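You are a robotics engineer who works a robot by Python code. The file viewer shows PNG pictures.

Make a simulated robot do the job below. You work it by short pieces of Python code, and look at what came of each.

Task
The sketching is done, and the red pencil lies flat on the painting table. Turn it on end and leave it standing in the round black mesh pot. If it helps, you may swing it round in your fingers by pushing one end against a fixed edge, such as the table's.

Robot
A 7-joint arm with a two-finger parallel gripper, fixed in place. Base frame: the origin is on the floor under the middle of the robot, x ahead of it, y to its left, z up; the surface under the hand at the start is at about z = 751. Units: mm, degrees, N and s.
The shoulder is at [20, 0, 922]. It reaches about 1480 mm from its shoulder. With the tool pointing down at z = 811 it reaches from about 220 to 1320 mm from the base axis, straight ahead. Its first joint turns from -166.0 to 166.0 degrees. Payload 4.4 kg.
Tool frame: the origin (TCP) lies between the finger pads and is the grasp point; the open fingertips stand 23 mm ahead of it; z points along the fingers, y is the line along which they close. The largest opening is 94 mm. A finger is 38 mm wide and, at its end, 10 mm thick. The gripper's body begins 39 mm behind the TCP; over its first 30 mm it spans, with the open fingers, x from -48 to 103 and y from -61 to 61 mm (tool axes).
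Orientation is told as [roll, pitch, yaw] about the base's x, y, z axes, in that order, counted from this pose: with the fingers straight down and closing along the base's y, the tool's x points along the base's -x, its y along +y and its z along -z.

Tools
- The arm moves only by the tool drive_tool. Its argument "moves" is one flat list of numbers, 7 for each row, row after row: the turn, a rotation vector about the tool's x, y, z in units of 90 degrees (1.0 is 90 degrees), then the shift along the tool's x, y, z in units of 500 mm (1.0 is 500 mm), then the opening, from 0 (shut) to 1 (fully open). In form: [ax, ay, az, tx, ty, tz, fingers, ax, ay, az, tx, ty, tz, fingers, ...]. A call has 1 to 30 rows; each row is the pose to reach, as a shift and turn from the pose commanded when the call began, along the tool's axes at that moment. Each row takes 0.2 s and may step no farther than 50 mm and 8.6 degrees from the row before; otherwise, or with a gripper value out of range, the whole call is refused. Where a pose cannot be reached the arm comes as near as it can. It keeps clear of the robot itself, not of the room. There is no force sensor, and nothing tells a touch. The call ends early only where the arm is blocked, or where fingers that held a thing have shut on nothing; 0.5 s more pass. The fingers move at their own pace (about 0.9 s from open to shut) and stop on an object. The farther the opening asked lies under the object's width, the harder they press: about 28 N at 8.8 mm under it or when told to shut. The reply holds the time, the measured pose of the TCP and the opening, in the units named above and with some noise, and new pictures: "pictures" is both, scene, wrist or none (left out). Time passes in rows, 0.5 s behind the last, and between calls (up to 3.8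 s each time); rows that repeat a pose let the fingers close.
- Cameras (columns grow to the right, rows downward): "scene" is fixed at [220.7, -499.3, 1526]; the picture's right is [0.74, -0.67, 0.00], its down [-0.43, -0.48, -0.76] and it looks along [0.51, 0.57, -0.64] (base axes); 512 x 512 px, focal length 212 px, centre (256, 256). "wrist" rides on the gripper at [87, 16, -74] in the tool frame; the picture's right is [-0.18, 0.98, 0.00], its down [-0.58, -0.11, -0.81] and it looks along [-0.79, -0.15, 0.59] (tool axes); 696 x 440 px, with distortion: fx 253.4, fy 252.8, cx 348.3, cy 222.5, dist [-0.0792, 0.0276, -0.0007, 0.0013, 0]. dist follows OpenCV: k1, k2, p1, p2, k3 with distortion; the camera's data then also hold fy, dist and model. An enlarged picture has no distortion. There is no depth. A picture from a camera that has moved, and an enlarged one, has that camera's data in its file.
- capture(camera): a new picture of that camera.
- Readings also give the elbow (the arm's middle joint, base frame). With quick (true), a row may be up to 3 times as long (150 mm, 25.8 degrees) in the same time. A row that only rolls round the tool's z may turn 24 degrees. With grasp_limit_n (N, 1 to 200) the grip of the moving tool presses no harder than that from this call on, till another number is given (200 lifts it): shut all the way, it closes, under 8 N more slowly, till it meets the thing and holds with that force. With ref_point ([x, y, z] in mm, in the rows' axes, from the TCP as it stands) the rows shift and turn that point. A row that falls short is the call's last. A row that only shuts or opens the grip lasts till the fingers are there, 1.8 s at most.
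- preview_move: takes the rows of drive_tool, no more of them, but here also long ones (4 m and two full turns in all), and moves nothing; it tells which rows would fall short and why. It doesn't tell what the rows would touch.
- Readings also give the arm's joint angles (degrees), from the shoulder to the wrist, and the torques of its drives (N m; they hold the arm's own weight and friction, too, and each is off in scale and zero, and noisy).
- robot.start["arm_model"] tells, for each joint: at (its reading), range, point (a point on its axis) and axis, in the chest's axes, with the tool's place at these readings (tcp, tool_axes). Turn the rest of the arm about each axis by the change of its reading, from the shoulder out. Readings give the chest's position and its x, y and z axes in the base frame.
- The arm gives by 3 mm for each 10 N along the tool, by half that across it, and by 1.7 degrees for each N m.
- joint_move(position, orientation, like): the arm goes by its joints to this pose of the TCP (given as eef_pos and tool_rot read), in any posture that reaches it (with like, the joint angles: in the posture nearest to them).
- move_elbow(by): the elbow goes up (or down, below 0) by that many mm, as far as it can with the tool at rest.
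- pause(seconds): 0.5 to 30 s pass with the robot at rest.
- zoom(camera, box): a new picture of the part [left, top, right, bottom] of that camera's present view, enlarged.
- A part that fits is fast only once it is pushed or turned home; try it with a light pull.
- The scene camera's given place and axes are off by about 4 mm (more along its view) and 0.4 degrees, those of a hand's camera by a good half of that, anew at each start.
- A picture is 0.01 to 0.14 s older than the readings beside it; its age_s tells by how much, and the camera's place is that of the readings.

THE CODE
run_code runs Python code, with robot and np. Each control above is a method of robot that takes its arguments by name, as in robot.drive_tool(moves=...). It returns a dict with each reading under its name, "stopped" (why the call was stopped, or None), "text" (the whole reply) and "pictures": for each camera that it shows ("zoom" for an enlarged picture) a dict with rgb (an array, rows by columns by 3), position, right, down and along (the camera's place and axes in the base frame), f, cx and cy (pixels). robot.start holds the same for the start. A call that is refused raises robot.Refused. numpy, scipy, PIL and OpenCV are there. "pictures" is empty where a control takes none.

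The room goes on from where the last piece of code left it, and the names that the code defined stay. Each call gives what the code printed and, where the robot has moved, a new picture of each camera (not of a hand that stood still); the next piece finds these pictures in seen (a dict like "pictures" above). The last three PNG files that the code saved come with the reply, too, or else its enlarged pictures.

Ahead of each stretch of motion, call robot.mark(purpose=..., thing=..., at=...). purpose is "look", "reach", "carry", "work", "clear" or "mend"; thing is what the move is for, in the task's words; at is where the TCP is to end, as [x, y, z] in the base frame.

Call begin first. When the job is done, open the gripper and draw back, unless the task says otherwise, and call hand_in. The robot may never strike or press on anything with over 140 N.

Request:
begin()

```text
The code runs in /workdir/runs/start0.
time: 0.0
eef_pos: [672.9, 202.1, 1120.9]
tool_rot: [0.1, 0.0, 0.0]
finger_gap: 94.0
joint angles: [-17.2, -0.7, 14.2, 107.5, 0.0, 59.0, 17.2]
joint torques: [0.62, -34.47, -34.5, -25.48, 0.22, 0.25, -0.24]
elbow: [137.0, 33.9, 1578.3]
chest position: [-0.6, -0.9, 921.9]
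chest axes: [[1.0, 0.0004, 0.0], [-0.0004, 1.0, 0.0], [0.0, 0.0, 1.0]]
at 0 s; pictures: scene, wrist
```

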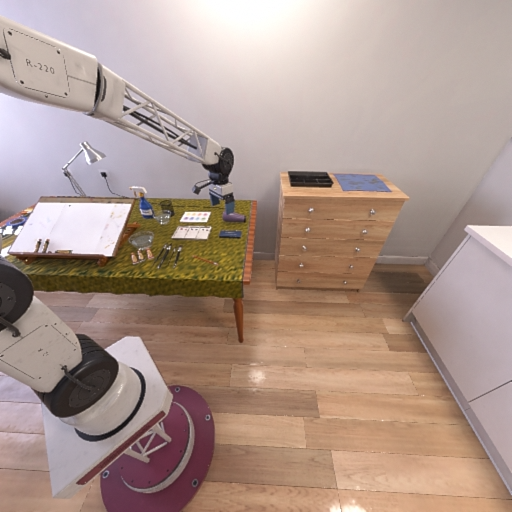

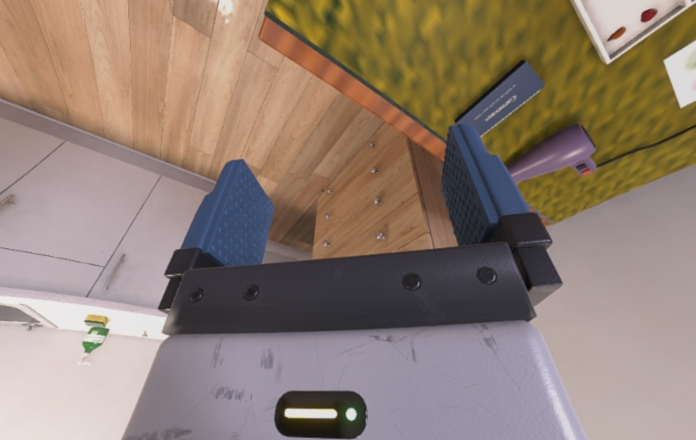

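```python
from PIL import Image
print(robot.start.keys())
print(robot.start['arm_model'])
for k,p in robot.start['pictures'].items():
    print(k,{a:b for a,b in p.items() if a!='rgb'})
z=robot.zoom(camera='scene',box=[110,170,270,330])
z1=robot.zoom(camera='scene',box=[160,220,245,305])
z2=robot.zoom(camera='scene',box=[125,180,210,265])
print(z['text'])
```

```text
dict_keys(['stopped', 'text', 'time', 'eef_pos', 'tool_rot', 'finger_gap', 'joint angles', 'joint torques', 'elbow', 'chest position', 'chest axes', 'pictures', 'arm_model'])
{'at': [-17.24, -0.68, 14.22, 107.47, 0.0, 59.0, 17.22], 'range': [[-164.0, 164.0], [-84.0, 118.0], [-26.0, 95.0], [2.0, 147.0], [-164.0, 164.0], [-115.0, 115.0], [-172.0, 172.0]], 'point': [[20.0, 0.0, -221.9], [20.0, 0.0, 0.0], [16.1, -1.2, 338.0], [137.1, 36.3, 655.1], [324.7, 94.5, 594.2], [672.0, 202.3, 375.7], [672.0, 202.3, 305.7]], 'axis': [[0.0, 0.0, -1.0], [-0.2963, 0.9551, 0.0], [-0.2963, 0.9551, 0.0], [-0.2963, 0.9551, 0.0], [0.8186, 0.254, -0.5151], [-0.2964, 0.9551, -0.0001], [0.0, 0.0, -1.0]], 'slides': [False, False, False, False, False, False, False], 'tcp': [672.0, 202.3, 198.7], 'tool_axes': [[-1.0, -0.0004, 0.0], [-0.0004, 1.0, 0.0], [0.0, 0.0, -1.0]]}
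scene {'position': array([ 220.7, -499.3, 1526. ]), 'right': array([ 0.7432, -0.6691,  0.    ]), 'down': array([-0.4314, -0.4792, -0.7643]), 'along': array([ 0.5114,  0.568 , -0.6448]), 'f': 212.4, 'cx': 256.0, 'cy': 256.0, 'age_s': 0.073}
wrist {'position': array([ 585.4,  218.6, 1194.1]), 'right': array([0.1835, 0.9831, 0.0029]), 'down': array([ 0.5818, -0.1109,  0.8058]), 'along': array([ 0.7924, -0.1462, -0.5922]), 'f': 253.4, 'cx': 348.3, 'cy': 222.5, 'fy': 252.8, 'dist': array([-0.0792,  0.0276, -0.0007,  0.0013,  0.    ]), 'model': 'radial', 'age_s': 0.036}
3.20 times; it has an f, cx and cy of its own
at 0 s; pictures: 002_zoom.png, 003_zoom.png, 004_zoom.png
```

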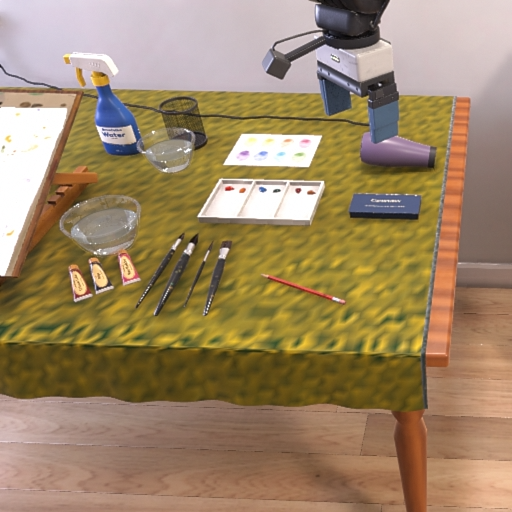

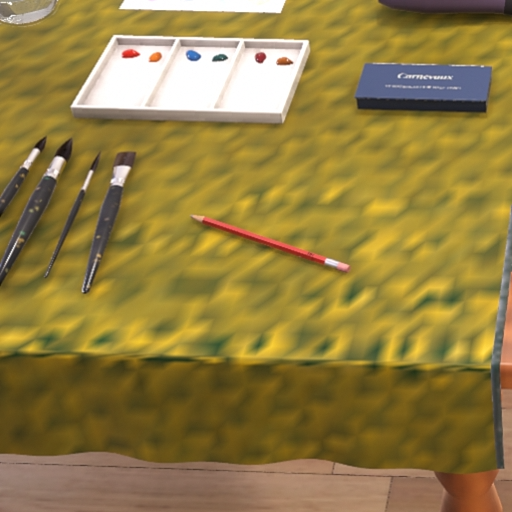

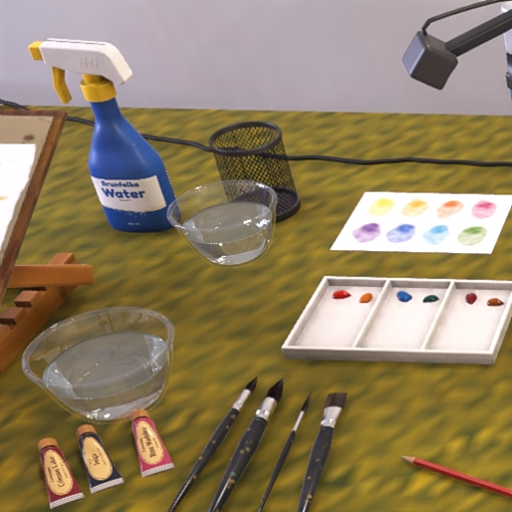

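```python
import cv2
def ray(p,u,v):
    if 'dist' in p and p.get('dist') is not None:
        K=np.array([[p['f'],0,p['cx']],[0,p['fy'],p['cy']],[0,0,1]])
        x,y=cv2.undistortPoints(np.array([[[u,v]]],float),K,np.array(p['dist']))[0,0]
    else:
        x=(u-p['cx'])/p['f']; y=(v-p['cy'])/p.get('fy',p['f'])
    d=p['along']+x*p['right']+y*p['down']
    return np.array(p['position']),d/np.linalg.norm(d)
def hit(p,u,v,z=751):
    o,d=ray(p,u,v); return o+d*(z-o[2])/d[2]
def proj(p,P):
    q=np.array(P)-p['position']; x=q@p['right']/(q@p['along']); y=q@p['down']/(q@p['along'])
    if 'dist' in p and p.get('dist') is not None:
        k1,k2,p1,p2,k3=p['dist']; r=x*x+y*y; s=1+k1*r+k2*r*r+k3*r**3
        x,y=x*s+2*p1*x*y+p2*(r+2*x*x), y*s+p1*(r+2*y*y)+2*p2*x*y
    return np.array([p['cx']+p['f']*x,p['cy']+p.get('fy',p['f'])*y])
np.set_printoptions(precision=1,suppress=True)
Z=z['pictures']['zoom'];Z1=z1['pictures']['zoom'];Z2=z2['pictures']['zoom']
a=hit(Z1,191,216,755);b=hit(Z1,349,268,755);print('pencil',a,b,np.linalg.norm(a-b))
print('pot base',hit(Z2,268,207),hit(Z2,300,205))
print('edge',hit(Z,0,345),hit(Z,425,353),hit(Z,449,353),hit(Z,470,97),hit(Z,100,91))
print('bottle',hit(Z2,138,218),'bowl',hit(Z2,235,248),hit(Z2,112,395))
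print('brush',hit(Z1,85,291),hit(Z1,126,155))
za=robot.zoom(camera='scene',box=[145,190,185,230])
zb=robot.zoom(camera='scene',box=[185,240,225,280])
zc=robot.zoom(camera='scene',box=[0,130,180,310])
```

```text
pencil [563.8 423.1 755. ] [632.8 264.1 755. ] 173.27961168509663
pot base [679.9 963.7 751. ] [711.2 942.1 751. ]
edge [173.9 549.3 751. ] [660.9  87.8 751. ] [688.6  62.8 751. ] [1315.   705.4  751. ] [ 622.4 1376.2  751. ]
bottle [ 551.5 1043.2  751. ] bowl [609.  897.5 751. ] [398.5 707.4 751. ]
brush [445.5 398.3 751. ] [564.3 555.9 751. ]
at 0 s; pictures: 005_zoom.png, 006_zoom.png, 007_zoom.png
```

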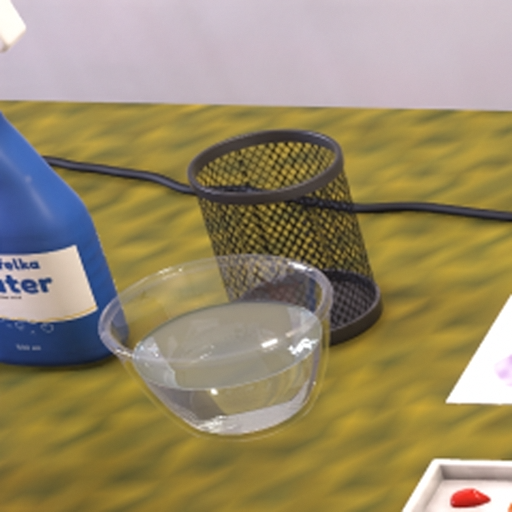

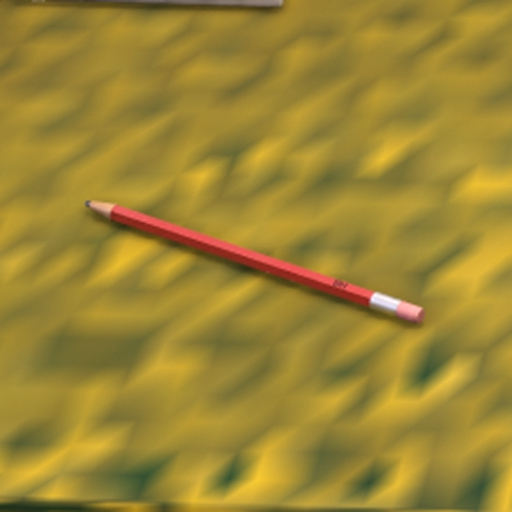

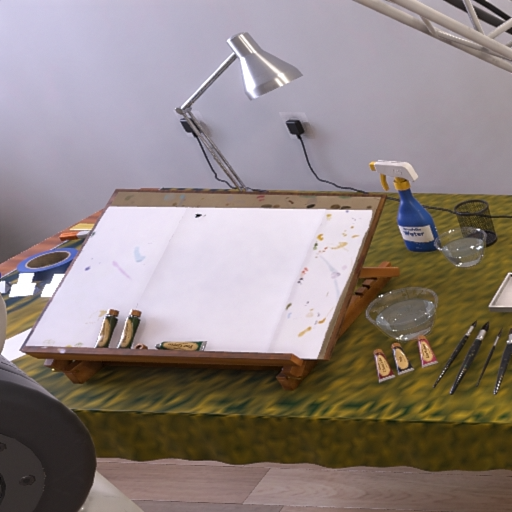

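```python
from scipy.optimize import least_squares
from scipy.spatial.transform import Rotation as Rot, Slerp
ZA=za['pictures']['zoom'];ZB=zb['pictures']['zoom']
tip=hit(ZB,85,203,755);era=hit(ZB,423,316,755);print(tip,era,np.linalg.norm(tip-era))
th=np.linspace(0,2*np.pi,720)
def circ(c,r,z): return np.c_[c[0]+r*np.cos(th),c[1]+r*np.sin(th),np.full_like(th,z)]
def projs(p,Ps): return np.array([proj(p,P) for P in Ps])
rim=[(188,172),(200,153),(235,136),(285,129),(325,136),(342,154),(335,172),(300,190),(250,197),(205,190)]
base=[(383,303),(378,320),(360,334),(332,345)]
def res(q):
    A=projs(ZA,circ(q[:2],q[2],q[3]));B=projs(ZA,circ(q[:2],q[2],751))
    return [np.min(np.linalg.norm(A-r,axis=1)) for r in rim]+[np.min(np.linalg.norm(B-r,axis=1)) for r in base]
s=least_squares(res,[680,965,42,851],diff_step=1e-4);print(s.x,s.fun)
im=ZA['rgb'].copy()
for zz in (751,s.x[3]):
    for u,v in projs(ZA,circ(s.x[:2],s.x[2],zz))[::6]: cv2.circle(im,(int(u),int(v)),1,(255,0,0),-1)
Image.fromarray(im).save('a.png')
g=robot.zoom(camera='scene',box=[180,140,260,220]);Image.fromarray(g['pictures']['zoom']['rgb']).save('b.png')
g=robot.zoom(camera='wrist',box=[150,130,350,300]);Image.fromarray(g['pictures']['zoom']['rgb']).save('c.png')
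```

```text
[563.6 423.4 755. ] [632.4 262.4 755. ] 174.9994861846351
[677.  961.1  40.9 845.5] [0.9 1.2 2.  1.  0.7 0.8 2.8 2.4 0.1 1.9 1.5 0.2 0.1 0.1]
at 0 s; pictures: a.png, b.png, c.png
```

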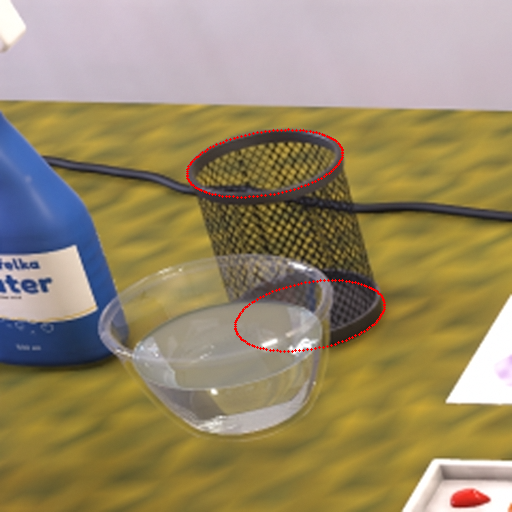

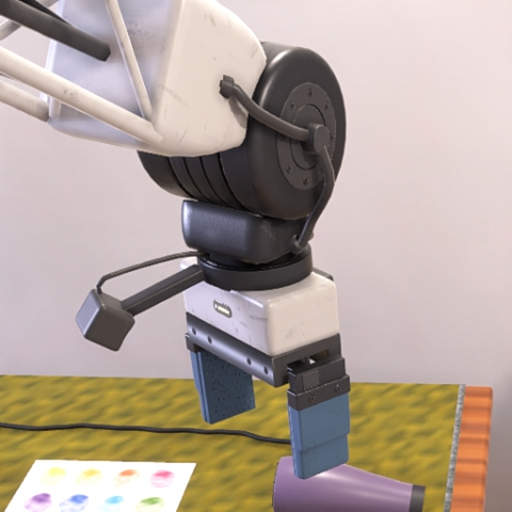

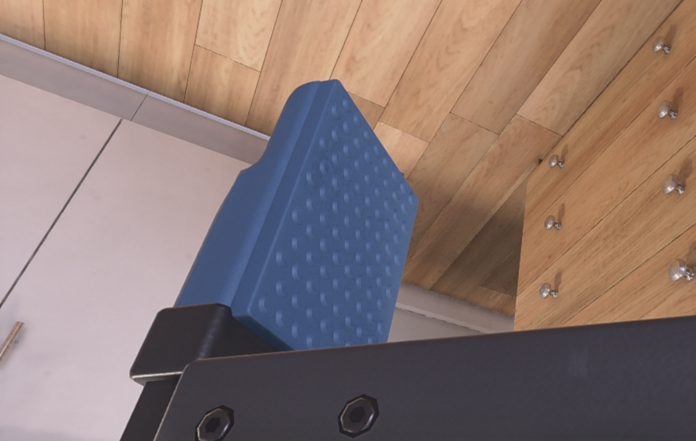

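```python
R0=np.array([[-1,0,0],[0,1,0],[0,0,-1.]])
cmd={'p':np.array([672.5,202.1,1120.9]),'R':R0.copy(),'g':1.0}
def Rof(head,beta=0):
    h=np.radians(head);x=np.array([np.cos(h),np.sin(h),0]);zz=np.array([0,0,-1.])
    return np.c_[x,np.cross(zz,x),zz]@Rot.from_euler('y',beta,degrees=True).as_matrix()
def Rread(r): return Rot.from_euler('xyz',r['tool_rot'],degrees=True).as_matrix()@R0
def rows(poses):
    out=[]
    for p,R,g in poses:
        out+=list(Rot.from_matrix(cmd['R'].T@R).as_rotvec(degrees=True)/90)+list(cmd['R'].T@(np.array(p)-cmd['p'])/500)+[float(g)]
    return [float(v) for v in out]
def go(poses,**k):
    r=robot.drive_tool(moves=rows(poses),**k)
    cmd['p'],cmd['R'],cmd['g']=np.array(poses[-1][0],float),poses[-1][1],poses[-1][2]
    print(r['text']);print('stopped',r['stopped'],'err',np.array(r['eef_pos'])-cmd['p'],Rot.from_matrix(Rread(r)@cmd['R'].T).as_rotvec(degrees=True))
    return r
def ease(n):
    t=np.arange(1,n+1)/n; return 0.35*t+0.65*(3*t*t-2*t**3)
def line(p,R,g,n,frm=None):
    p0,Ra,g0=frm or (cmd['p'],cmd['R'],cmd['g'])
    sl=Slerp([0,1],Rot.from_matrix([Ra,R]))
    return [(p0+(np.array(p)-p0)*s,sl(min(s,1)).as_matrix(),min(1,max(0,g0+(g-g0)*s))) for s in ease(n)]
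def steps(poses):
    P=[(cmd['p'],cmd['R'],0)]+poses
    return max(np.linalg.norm(a[0]-b[0]) for a,b in zip(P,P[1:])),max(np.degrees(Rot.from_matrix(a[1].T@b[1]).magnitude()) for a,b in zip(P,P[1:]))
u=(tip-era)/np.linalg.norm(tip-era);head=np.degrees(np.arctan2(u[1],u[0]));G=tip-36*u;print(head,G)
pot=s.x[:2].copy()
for hd in (head,100):
    pv=robot.preview_move(moves=rows([([G[0],G[1],850],Rof(head),.4),([G[0],G[1],774],Rof(head),.4),([G[0],G[1],900],Rof(head),0),([650,700,1030],Rof(hd,60),0),([pot[0],pot[1],1030],Rof(hd,80),0),([pot[0]-15,pot[1]+30,895],Rof(hd,70),0)]))
    print(pv['text'])
```

```text
113.15058553564748 [577.7 390.3 755. ]
every row is in reach
every row is in reach
at 0 s; pictures: scene, wrist
```

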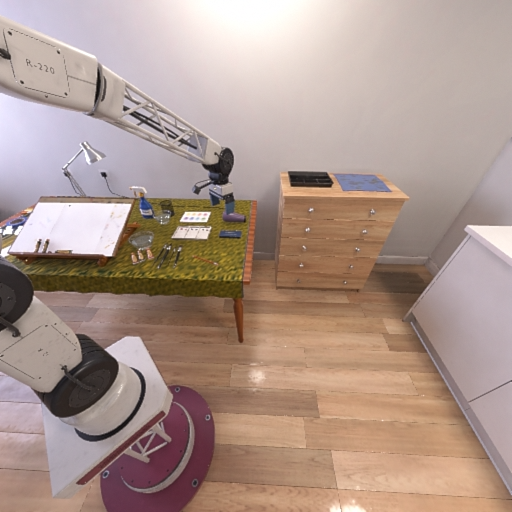

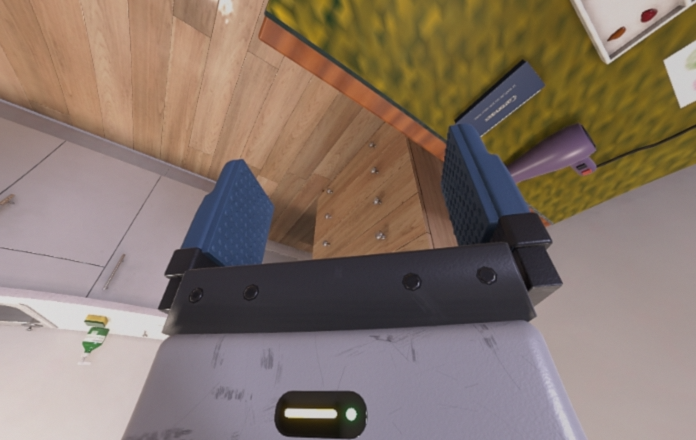

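```python
P=line([G[0],G[1],825],Rof(head),0.4,13);print(steps(P))
robot.mark(purpose='reach',thing='red pencil',at=[float(G[0]),float(G[1]),825])
r=go(P)
```

```text
(np.float64(36.968324569668184), np.float64(6.8036090460761045))
time: 3.5
eef_pos: [576.9, 391.1, 825.1]
tool_rot: [-0.2, 0.1, -66.7]
finger_gap: 37.1
joint angles: [-35.0, 9.7, 26.9, 110.2, 0.2, 33.4, 101.5]
joint torques: [0.93, -42.52, -37.19, -18.04, 0.1, 0.07, -0.18]
elbow: [265.4, 170.1, 1496.8]
joints allow a turn about the tool's z of: [70.0, -270.0]
chest position: [-0.6, -0.9, 921.9]
chest axes: [[1.0, 0.0, 0.0], [0.0, 1.0, 0.0], [0.0, 0.0, 1.0]]
stopped None err [-0.8  0.8  0.1] [0.  0.2 0.1]
at 3 s; pictures: scene, wrist
```

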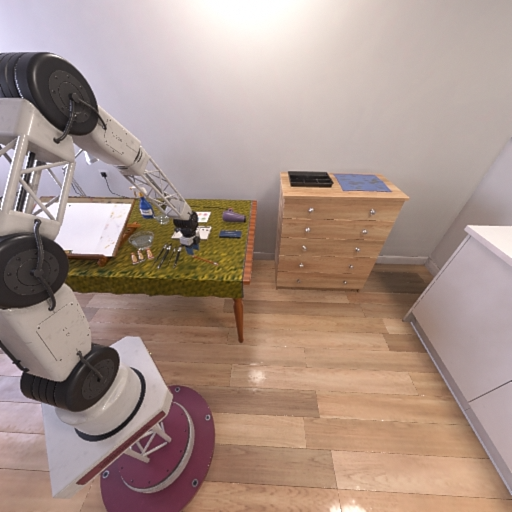

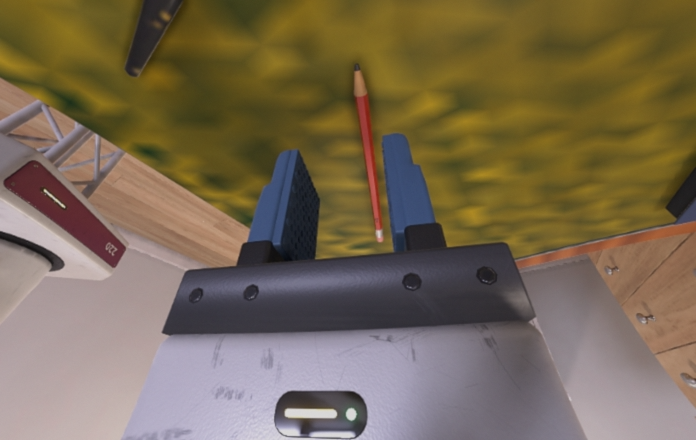

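```python
W1=seen['wrist']
def tri(rs):
    A=sum(np.eye(3)-np.outer(d,d) for o,d in rs);b=sum((np.eye(3)-np.outer(d,d))@o for o,d in rs)
    X=np.linalg.solve(A,b);return X,[round(float(np.linalg.norm(np.cross(X-o,d))),1) for o,d in rs]
print(hit(W1,357,64,755),hit(W1,380,240,755))
print(tri([ray(W1,357,64),ray(ZB,85,203)]),tri([ray(W1,380,240),ray(ZB,423,316)]))
print(tri([ray(W1,132,74),ray(Z1,85,291)]))
wa=robot.zoom(camera='wrist',box=[300,45,420,121])['pictures']['zoom']
wb=robot.zoom(camera='wrist',box=[320,185,440,261])['pictures']['zoom']
sc=robot.zoom(camera='scene',box=[165,220,225,280])['pictures']['zoom']
```

```text
[573.2 425.  755. ] [639.3 263.3 755. ]
(array([569. , 425.6, 753.2]), [4.5, 4.5]) (array([636.1, 264.5, 754.4]), [3.0, 3.0])
(array([447.4, 394.4, 752.1]), [3.1, 3.1])
at 3 s; pictures: 015_zoom.png, 016_zoom.png, 017_zoom.png
```

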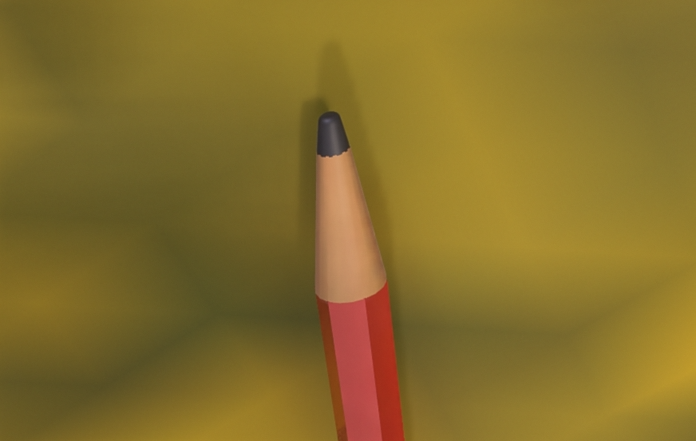

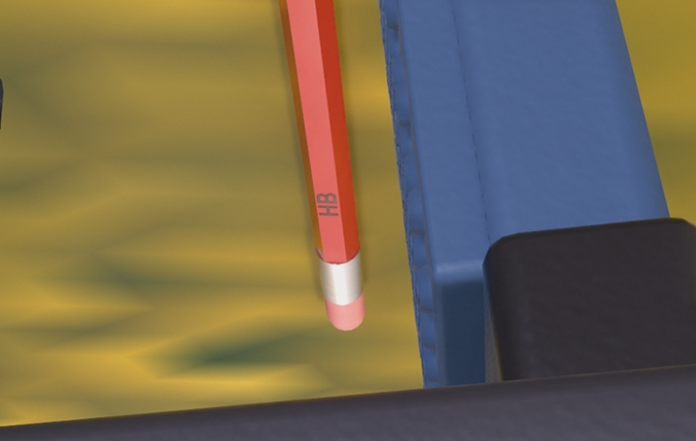

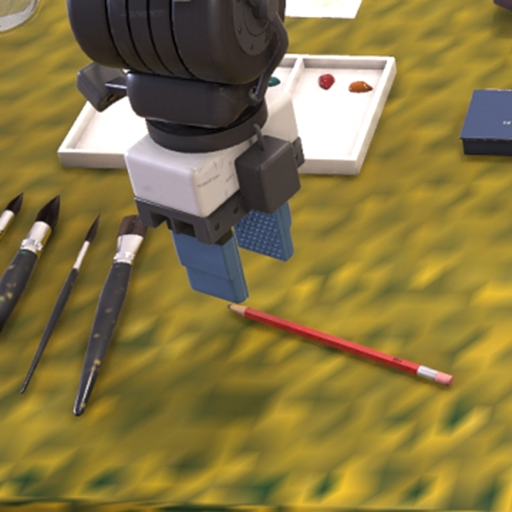

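```python
Rm=Rread(r);pm=np.array(r['eef_pos'])
for q in ([19,-18.6,23],[19,18.6,23],[-19,-18.6,23]): print(q,proj(W1,pm+Rm@q))
W0=robot.start['pictures']['wrist'];r0=robot.start
for q in ([19,-47,23],[19,47,23],[-19,-47,23],[-19,47,23]): print(q,proj(W0,np.array(r0['eef_pos'])+Rread(r0)@q))
wc=robot.zoom(camera='wrist',box=[260,115,430,222])['pictures']['zoom']
for nm,p in (('a',wc),('b',sc)):
    im=p['rgb'].copy()
    for x in (19,-19):
        for y in (-28.6,-18.6,18.6,28.6):
            uu,vv=proj(p,pm+Rm@[x,y,23]);cv2.circle(im,(int(uu),int(vv)),2,(255,0,255),-1)
    Image.fromarray(im).save(nm+'.png')
print(hit(wa,330,113,754.6),hit(wb,346,316,754.6))
```

```text
[19, -18.6, 23] [302.4 148.6]
[19, 18.6, 23] [382.7 135.8]
[-19, -18.6, 23] [323.6 201.3]
[19, -47, 23] [245.  159.3]
[19, 47, 23] [446.9 127.3]
[-19, -47, 23] [276.3 208.2]
[-19, 47, 23] [438.7 188. ]
[573.1 425.  754.6] [639.4 263.2 754.6]
at 3 s; pictures: a.png, b.png
```

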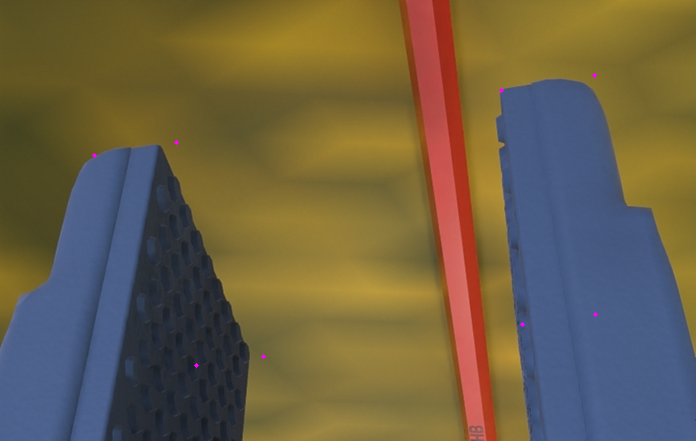

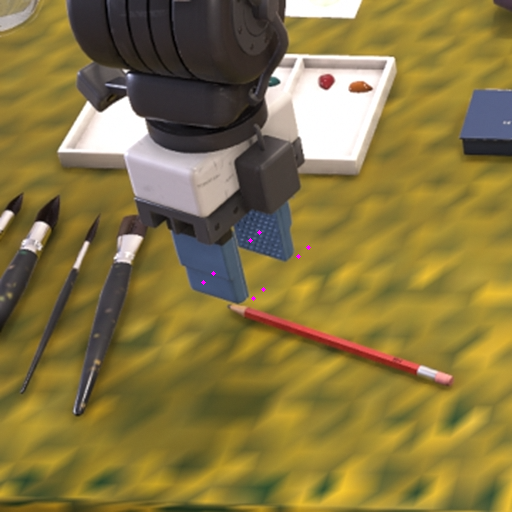

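```python
tip=np.array([574.0,425.4,754.6]);era=np.array([640.5,263.7,754.6])
u=(tip-era)/np.linalg.norm(tip-era);head=np.degrees(np.arctan2(u[1],u[0]));G=tip-37*u;print(head,G)
P=line([G[0],G[1],774.7],Rof(head),0.3,5);print(steps(P))
robot.mark(purpose='reach',thing='red pencil',at=[float(G[0]),float(G[1]),774.7])
r=go(P)
```

```text
112.35518044573564 [588.1 391.2 754.6]
(np.float64(13.477072627880789), np.float64(0.20871429559286947))
time: 4.9
eef_pos: [587.7, 391.6, 774.2]
tool_rot: [-0.3, 0.1, -67.3]
finger_gap: 29.3
joint angles: [-34.6, 13.2, 28.8, 108.5, 0.3, 29.8, 101.8]
joint torques: [0.21, -44.31, -37.54, -16.9, 0.14, -0.01, -0.07]
elbow: [299.1, 190.6, 1469.9]
joints allow a turn about the tool's z of: [70.0, -270.0]
chest position: [-0.6, -0.9, 921.9]
chest axes: [[1.0, 0.0, 0.0], [0.0, 1.0, 0.0], [0.0, 0.0, 1.0]]
stopped None err [-0.4  0.4 -0.5] [-0.   0.3  0.3]
at 5 s; pictures: scene, wrist
```

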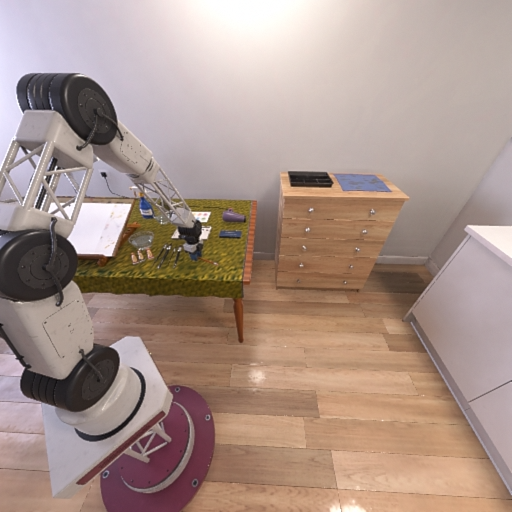

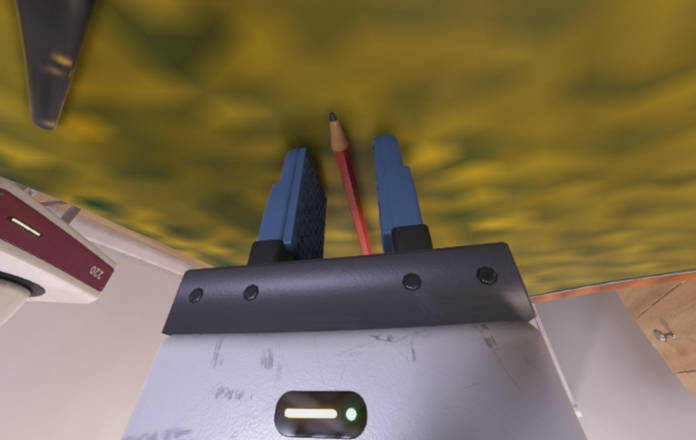

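```python
W2=seen['wrist']
wd=robot.zoom(camera='wrist',box=[275,100,415,188])['pictures']['zoom']
X,e=tri([ray(wa,330,113),ray(W2,332,113)]);print(X,e,Rread(r).T@(X-r['eef_pos']))
sc=robot.zoom(camera='scene',box=[175,230,225,280])['pictures']['zoom']
```

```text
[573.6 425.8 757.6] [0.8, 0.8] [37.   0.3 16.7]
at 5 s; pictures: 021_zoom.png, 022_zoom.png
```

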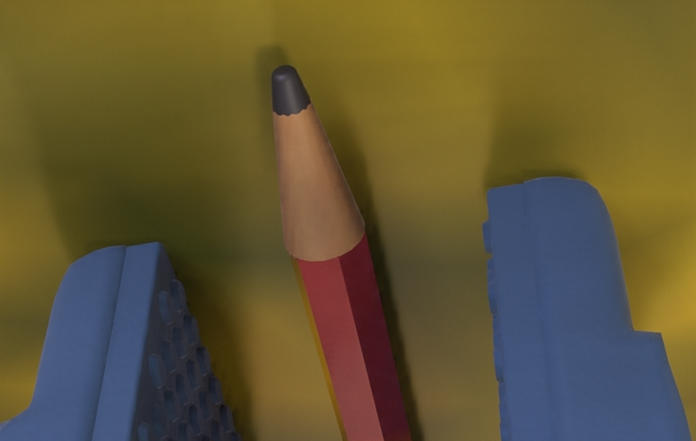

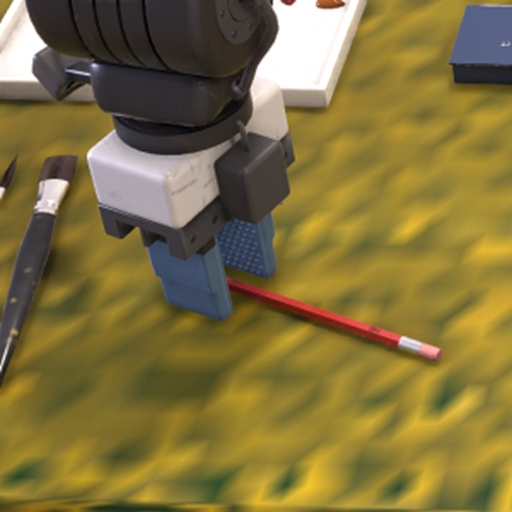

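```python
robot.mark(purpose='reach',thing='red pencil',at=[float(v) for v in cmd['p']])
r=go([(cmd['p'],cmd['R'],0.0)],grasp_limit_n=18)
if 3<r['finger_gap']<10:
    robot.mark(purpose='carry',thing='red pencil',at=[float(G[0]),float(G[1]),850])
    r=go(line([G[0],G[1],850],cmd['R'],0.0,4))
```

```text
time: 6.5
eef_pos: [587.6, 391.6, 774.3]
tool_rot: [-0.3, 0.1, -67.3]
finger_gap: 6.5
joint angles: [-34.6, 13.2, 28.8, 108.5, 0.3, 29.8, 101.8]
joint torques: [-0.13, -45.41, -36.79, -17.03, 0.06, 0.17, -0.19]
elbow: [299.1, 190.6, 1469.9]
joints allow a turn about the tool's z of: [70.0, -270.0]
chest position: [-0.6, -0.9, 921.9]
chest axes: [[1.0, 0.0, 0.0], [0.0, 1.0, 0.0], [0.0, 0.0, 1.0]]
stopped None err [-0.5  0.4 -0.4] [-0.   0.3  0.3]
time: 7.7
eef_pos: [587.6, 392.1, 851.0]
tool_rot: [-0.2, 0.1, -67.3]
finger_gap: 6.5
joint angles: [-34.6, 9.0, 26.0, 109.2, 0.2, 36.0, 101.9]
joint torques: [0.49, -41.84, -37.71, -18.82, 0.17, 0.04, -0.16]
elbow: [255.6, 163.9, 1503.9]
joints allow a turn about the tool's z of: [70.0, -270.0]
chest position: [-0.6, -0.9, 921.9]
chest axes: [[1.0, 0.0, 0.0], [0.0, 1.0, 0.0], [0.0, 0.0, 1.0]]
stopped None err [-0.5  0.9  1. ] [0.  0.2 0.3]
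at 8 s; pictures: scene, wrist
```

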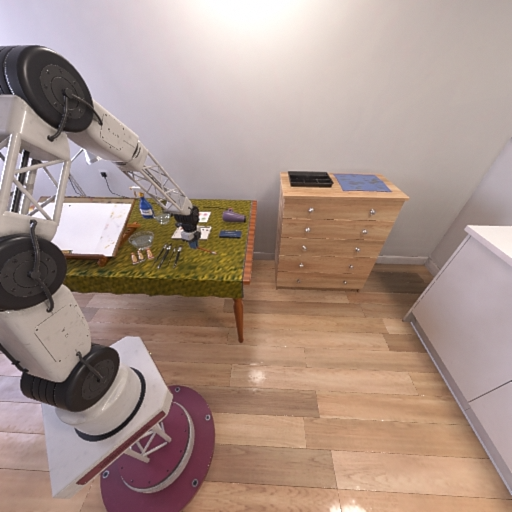

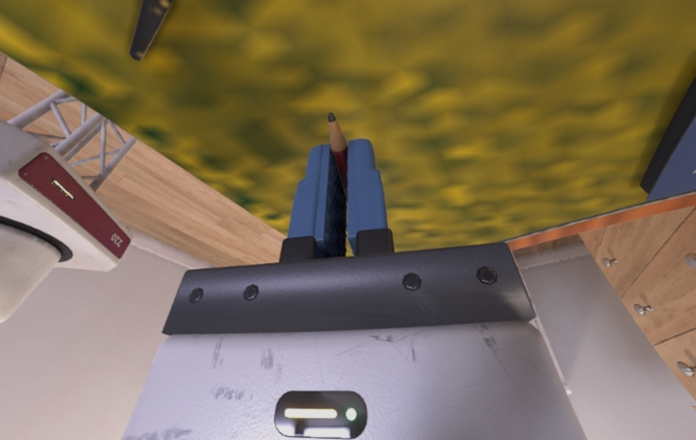

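```python
E=np.array([-138,0,19.]) # eraser end in the tool frame
pot=np.array([688,962.])
R1=Rof(106,70)
e1=np.array([662,815,905.]);p1=e1-R1@E
P=line(p1,R1,0.0,15)
S=ease(15)
P=[(p+np.array([0,0,30*np.sin(np.pi*t)]),R,g) for (p,R,g),t in zip(P,S)]
print(steps(P),p1);print(np.array([p+R@E for p,R,g in P]))
pv=robot.preview_move(moves=rows(P));print(pv['text'])
if 'every row' in pv['text']:
    robot.mark(purpose='carry',thing='red pencil',at=[float(v) for v in p1])
    r=go(P)
```

```text
(np.float64(44.02850178899719), np.float64(6.198759594897507)) [ 653.9  843.2 1041.2]
[[642.  278.5 834.7]
 [643.9 300.8 840.2]
 [646.3 329.9 847.1]
 [648.7 364.9 854.9]
 [651.1 405.1 863. ]
 [653.3 449.4 870.8]
 [655.3 496.8 877.8]
 [656.9 546.  883.7]
 [658.2 595.7 888.4]
 [659.3 644.3 892.1]
 [660.1 690.2 895.2]
 [660.8 731.8 898.1]
 [661.3 767.5 900.8]
 [661.7 795.8 903.2]
 [662.  815.  905. ]]
every row is in reach
time: 11.1
eef_pos: [651.8, 844.8, 1041.1]
tool_rot: [0.5, 69.8, -73.6]
finger_gap: 6.5
joint angles: [-45.3, 24.0, 24.4, 76.4, 88.6, 54.9, 60.8]
joint torques: [1.42, -62.65, -48.24, -25.36, 1.0, 0.71, -0.17]
elbow: [315.7, 299.0, 1418.1]
joints allow a turn about the tool's z of: [110.0, -250.0]
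chest position: [-0.6, -0.9, 921.9]
chest axes: [[1.0, 0.0, 0.0], [0.0, 1.0, 0.0], [0.0, 0.0, 1.0]]
stopped None err [-2.1  1.6 -0.1] [-0.1 -0.2 -0.1]
at 11 s; pictures: scene, wrist
```

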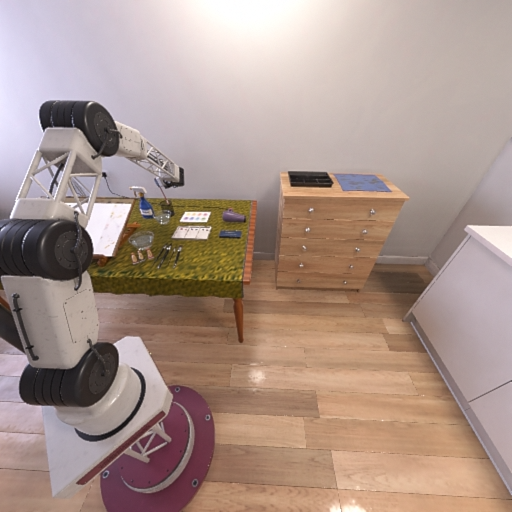

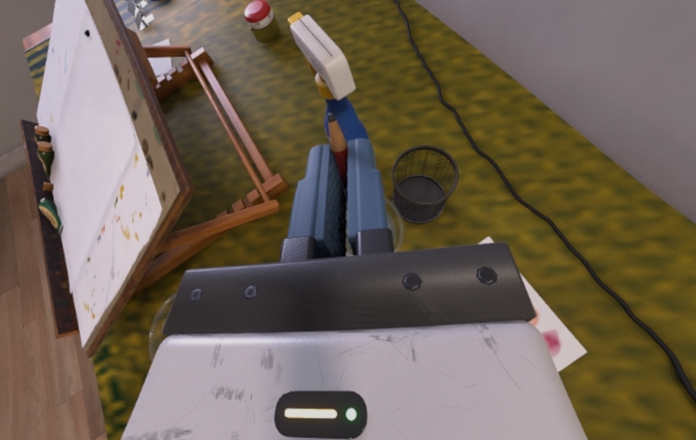

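```python
W3=seen['wrist'];r3=r
wp=robot.zoom(camera='wrist',box=[345,135,503,235])['pictures']['zoom']
sc=robot.zoom(camera='scene',box=[130,155,205,230])['pictures']['zoom']
print(proj(sc,np.array(r['eef_pos'])+Rread(r)@E),proj(sc,np.array(r['eef_pos'])+Rread(r)@[37,0,19]))
```

```text
[275.4 324.4] [180.5 137.4]
at 11 s; pictures: 029_zoom.png, 030_zoom.png
```

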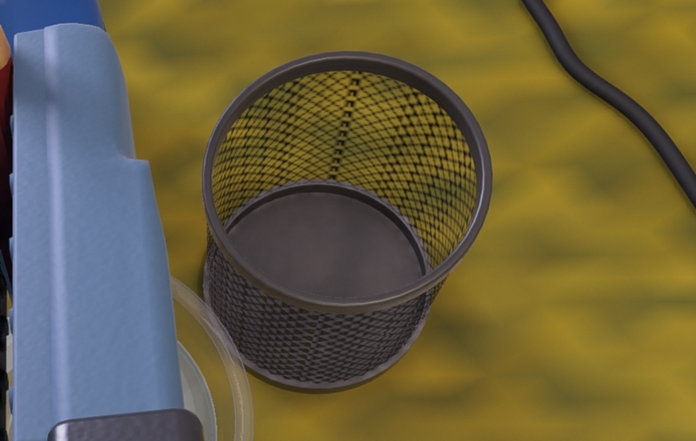

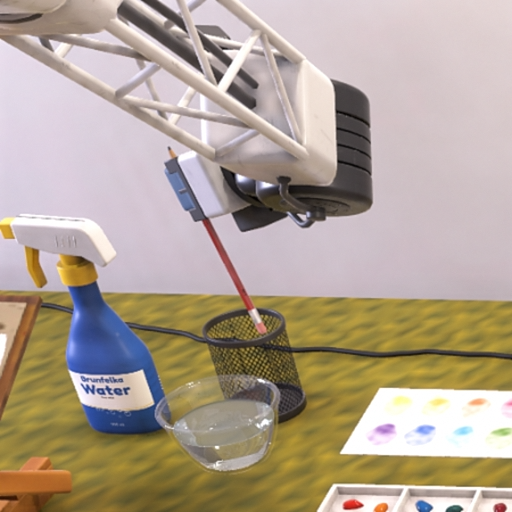

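```python
rimw=[(202,185),(213,132),(250,84),(300,58),(350,51),(410,62),(460,98),(486,142),(493,180),(478,235),(440,281),(390,306),(335,312),(280,300),(235,268),(210,228)]
basew=[(250,372),(285,389),(320,393),(360,384),(400,360),(422,330),(203,285)]
def res2(q):
    A=projs(wp,circ(q[:2],q[2],q[3]));B=projs(wp,circ(q[:2],q[4],753))
    return [np.min(np.linalg.norm(A-r,axis=1)) for r in rimw]+[np.min(np.linalg.norm(B-r,axis=1)) for r in basew]
s2=least_squares(res2,[688,962,42,847,41],diff_step=1e-4);print(s2.x,s2.fun)
im=wp['rgb'].copy()
for zz,rr in ((753,s2.x[4]),(s2.x[3],s2.x[2])):
    for uu,vv in projs(wp,circ(s2.x[:2],rr,zz))[::6]: cv2.circle(im,(int(uu),int(vv)),1,(255,0,0),-1)
Image.fromarray(im).save('a.png')
im=sc['rgb'].copy()
for zz,rr in ((751,s2.x[4]),(s2.x[3],s2.x[2])):
    for uu,vv in projs(sc,circ(s2.x[:2],rr,zz))[::24]+[-11,9]: cv2.circle(im,(int(uu),int(vv)),1,(255,0,0),-1)
Image.fromarray(im).save('b.png')
scc=dict(sc);scc['cx']-=11;scc['cy']+=9
print('sprayer back',tri([ray(scc,112,255),ray(W3,346,90)]),'nozzle',tri([ray(scc,5,226),ray(W3,295,18)]))
```

```text
[693.  964.1  42.1 844.4  41.5] [2.7 1.9 0.4 1.  1.4 2.4 0.5 0.9 0.9 2.1 0.3 0.8 1.2 2.3 1.  1.1 0.4 0.7
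 0.5 1.1 0.2 0.4 0.1]
sprayer back (array([ 598.4, 1001. ,  941.3]), [0.1, 0.1]) nozzle (array([ 529.9, 1071.3,  968. ]), [0.3, 0.3])
at 11 s; pictures: a.png, b.png
```

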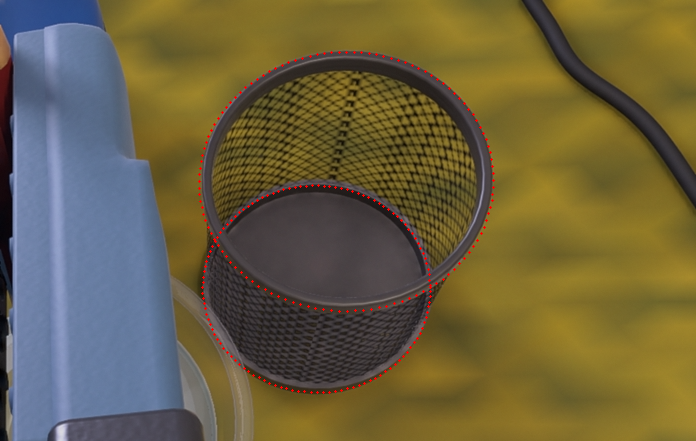

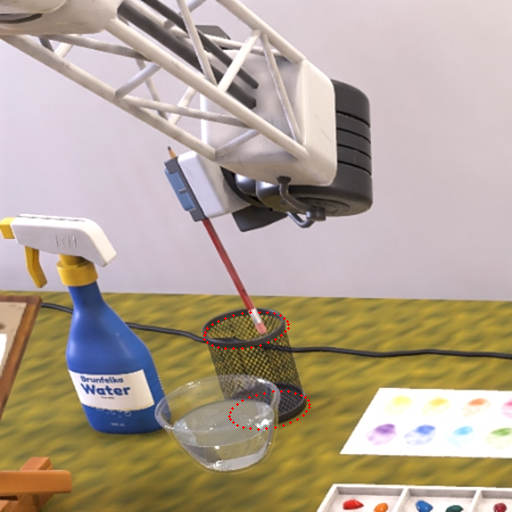

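```python
pot=np.array([692.5,964.]);off=np.array(r['eef_pos'])-cmd['p']
R2=Rof(92,69);hv=np.array([np.cos(np.radians(92)),np.sin(np.radians(92)),0])
eF=np.array([pot[0],pot[1],756.])-3*hv
e0=cmd['p']+cmd['R']@E
eA=eF-off+[0,0,149];eB=eF-off+[0,0,30]
d=(eA-e0)/np.linalg.norm(eA-e0);c0=eA-45*d;c1=eA-[0,0,45]
t=np.linspace(0,1,60)[:,None]
path=np.vstack([e0+(c0-e0)*t,((1-t)**2*c0+2*t*(1-t)*eA+t*t*c1)[1:],(c1+(eB-c1)*t)[1:]])
L=np.r_[0,np.cumsum(np.linalg.norm(np.diff(path,axis=0),axis=1))];L/=L[-1]
sl=Slerp([0,1],Rot.from_matrix([cmd['R'],R2]))
P=[]
for t_ in ease(14):
    e=np.array([np.interp(t_,L,path[:,i]) for i in range(3)]);R=sl(min(1,t_/0.6)).as_matrix();P.append((e-R@E,R,0.0))
print(steps(P));print(np.array([p+R@E for p,R,g in P]))
pv=robot.preview_move(moves=rows(P));print(pv['text'])
if 'every row' in pv['text']:
    robot.mark(purpose='carry',thing='red pencil',at=[float(v) for v in P[-1][0]+off])
    r=go(P)
    sc=robot.zoom(camera='scene',box=[135,165,200,230])['pictures']['zoom']
    print('eraser',np.array(r['eef_pos'])+Rread(r)@E)
```

```text
(np.float64(24.152107701158272), np.float64(2.2028492375796684))
[[663.9 823.4 905. ]
 [666.8 836.  905. ]
 [670.4 852.  905. ]
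 [674.6 870.8 905. ]
 [679.4 891.7 905. ]
 [684.4 914.  905.1]
 [689.5 936.6 901.6]
 [693.4 953.7 886.6]
 [694.7 959.3 864.7]
 [694.7 959.4 843.3]
 [694.7 959.4 824. ]
 [694.7 959.4 807.6]
 [694.7 959.4 794.7]
 [694.7 959.4 786.1]]
every row is in reach
time: 14.4
eef_pos: [691.8, 991.1, 922.6]
tool_rot: [0.1, 69.2, -87.6]
finger_gap: 6.5
joint angles: [-50.6, 37.9, 24.4, 62.7, 100.3, 38.8, 59.4]
joint torques: [-1.2, -71.12, -51.17, -25.42, 0.8, 0.71, -0.12]
elbow: [356.0, 410.9, 1304.1]
joints allow a turn about the tool's z of: [110.0, -260.0]
chest position: [-0.6, -0.9, 921.9]
chest axes: [[1.0, 0.0, 0.0], [0.0, 1.0, 0.0], [0.0, 0.0, 1.0]]
stopped None err [-1.8 -0.   0.9] [ 0.2 -0.   0.3]
eraser [693.1 959.9 786.8]
at 14 s; pictures: scene, wrist, 033_zoom.png
```

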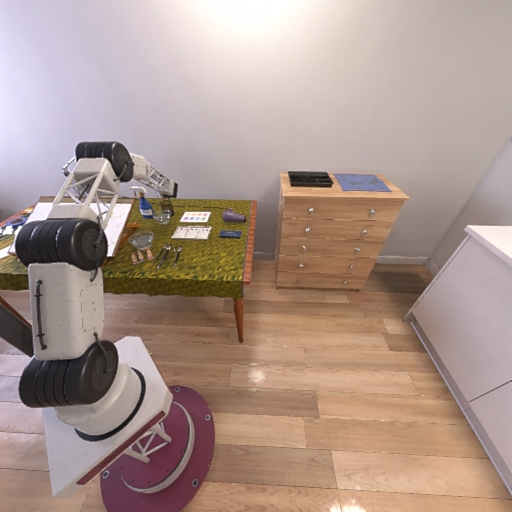

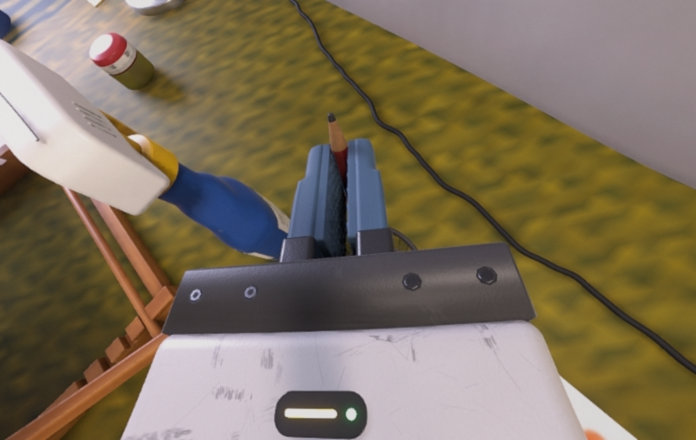

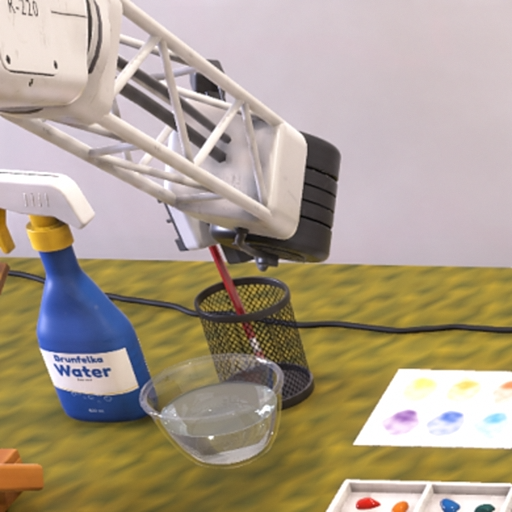

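```python
W4=seen['wrist']
for uv in ((392,228),(405,235),(416,247)):
    X=hit(W4,*uv,845);print(X,np.linalg.norm(X[:2]-pot))
pm=np.array(r['eef_pos']);Rm=Rread(r)
for q in ([-48,0,-39],[-48,0,-69],[-19,0,23],[-30,-61,-39]): print(q,pm+Rm@q-[0,0,30.5])
print('sprayer',tri([ray(W4,170,183),ray(W3,355,88)]))
```

```text
[712.7 998.9 845. ] 40.302784362941225
[721.7 992.9 845. ] 41.07597268247582
[728.6 983.6 845. ] 41.11541715669632
[-48, 0, -39] [694.  937.6 861.1]
[-48, 0, -69] [695.1 909.6 871.7]
[-19, 0, 23] [ 691.2 1005.8  866.2]
[-30, -61, -39] [632.8 941.6 877.9]
sprayer (array([ 605.9, 1008.2,  935.7]), [0.9, 0.9])
at 14 s; pictures: none, as the robot has not moved
```

```python
pF=cmd['p']+(eF-(pm+Rm@E))
robot.mark(purpose='carry',thing='red pencil',at=[float(v) for v in pF])
r=go(line(pF,R2,0.0,4))
print('eraser',np.array(r['eef_pos'])+Rread(r)@E)
if r['stopped'] is None:
    robot.mark(purpose='clear',thing='red pencil',at=[float(v) for v in pF])
    r=go([(pF,R2,0.45)])
sc=robot.zoom(camera='scene',box=[135,165,200,230])['pictures']['zoom']
```

```text
time: 15.5
eef_pos: [691.7, 992.1, 893.6]
tool_rot: [0.5, 69.3, -87.7]
finger_gap: 6.5
joint angles: [-50.7, 38.9, 25.4, 62.1, 102.0, 39.0, 57.2]
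joint torques: [0.88, -64.33, -45.53, -21.57, 0.09, 0.22, -0.18]
elbow: [361.2, 414.4, 1287.1]
joints allow a turn about the tool's z of: [110.0, -260.0]
chest position: [-0.6, -1.0, 921.9]
chest axes: [[1.0, -0.0001, 0.0], [0.0001, 1.0, 0.0001], [0.0, -0.0001, 1.0]]
stopped None err [-1.4 -0.1  2.7] [ 0.3 -0.2 -0.2]
eraser [693.1 961.1 757.8]
time: 16.5
eef_pos: [692.6, 993.0, 891.5]
tool_rot: [0.5, 69.2, -87.7]
finger_gap: 42.3
joint angles: [-50.7, 39.1, 25.5, 62.0, 102.2, 39.1, 57.0]
joint torques: [1.09, -72.44, -51.46, -25.0, 0.71, 0.91, -0.19]
elbow: [363.2, 420.7, 1286.9]
joints allow a turn about the tool's z of: [110.0, -260.0]
chest position: [-0.6, -0.9, 921.9]
chest axes: [[1.0, 0.0, 0.0], [0.0, 1.0, 0.0], [0.0, 0.0, 1.0]]
stopped None err [-0.5  0.8  0.6] [ 0.2 -0.2 -0.2]
at 17 s; pictures: scene, wrist, 037_zoom.png
```

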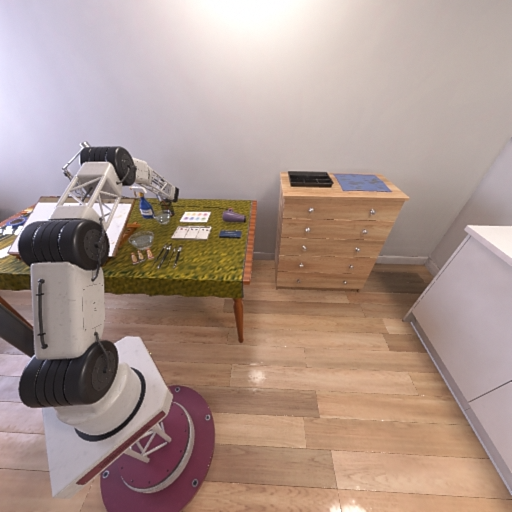

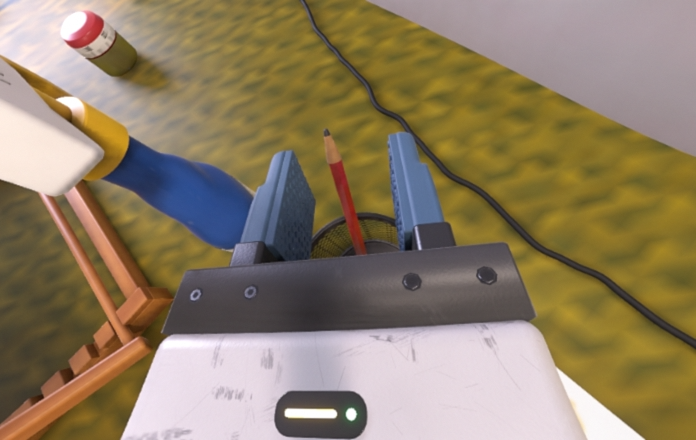

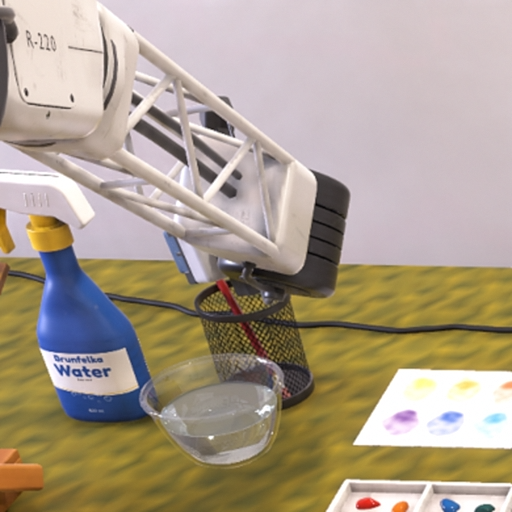

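```python
pB=cmd['p']-160*R2[:,2]+[0,0,60]
P=line(pB,R2,1.0,7);print(steps(P))
robot.mark(purpose='clear',thing='red pencil',at=[float(v) for v in pB])
r=go(P)
zf=robot.zoom(camera='scene',box=[145,190,185,230])
zg=robot.zoom(camera='scene',box=[110,170,270,330])
zh=robot.zoom(camera='wrist',box=[230,80,470,232])
```

```text
(np.float64(35.77467214886933), np.float64(8.003023509268438e-15))
time: 18.3
eef_pos: [697.4, 842.1, 1007.2]
tool_rot: [-0.9, 69.0, -89.1]
finger_gap: 94.1
joint angles: [-44.7, 25.1, 25.1, 76.8, 97.9, 43.8, 58.3]
joint torques: [-0.59, -61.68, -48.28, -24.79, 0.7, 0.8, -0.25]
elbow: [327.7, 308.0, 1407.8]
joints allow a turn about the tool's z of: [110.0, -260.0]
chest position: [-0.6, -0.9, 921.9]
chest axes: [[1.0, 0.0, 0.0], [0.0, 1.0, 0.0], [0.0, 0.0, 1.0]]
stopped None err [-0.9 -0.8 -1. ] [-0.   0.3 -0.3]
at 18 s; pictures: scene, wrist, 040_zoom.png, 041_zoom.png, 042_zoom.png
```

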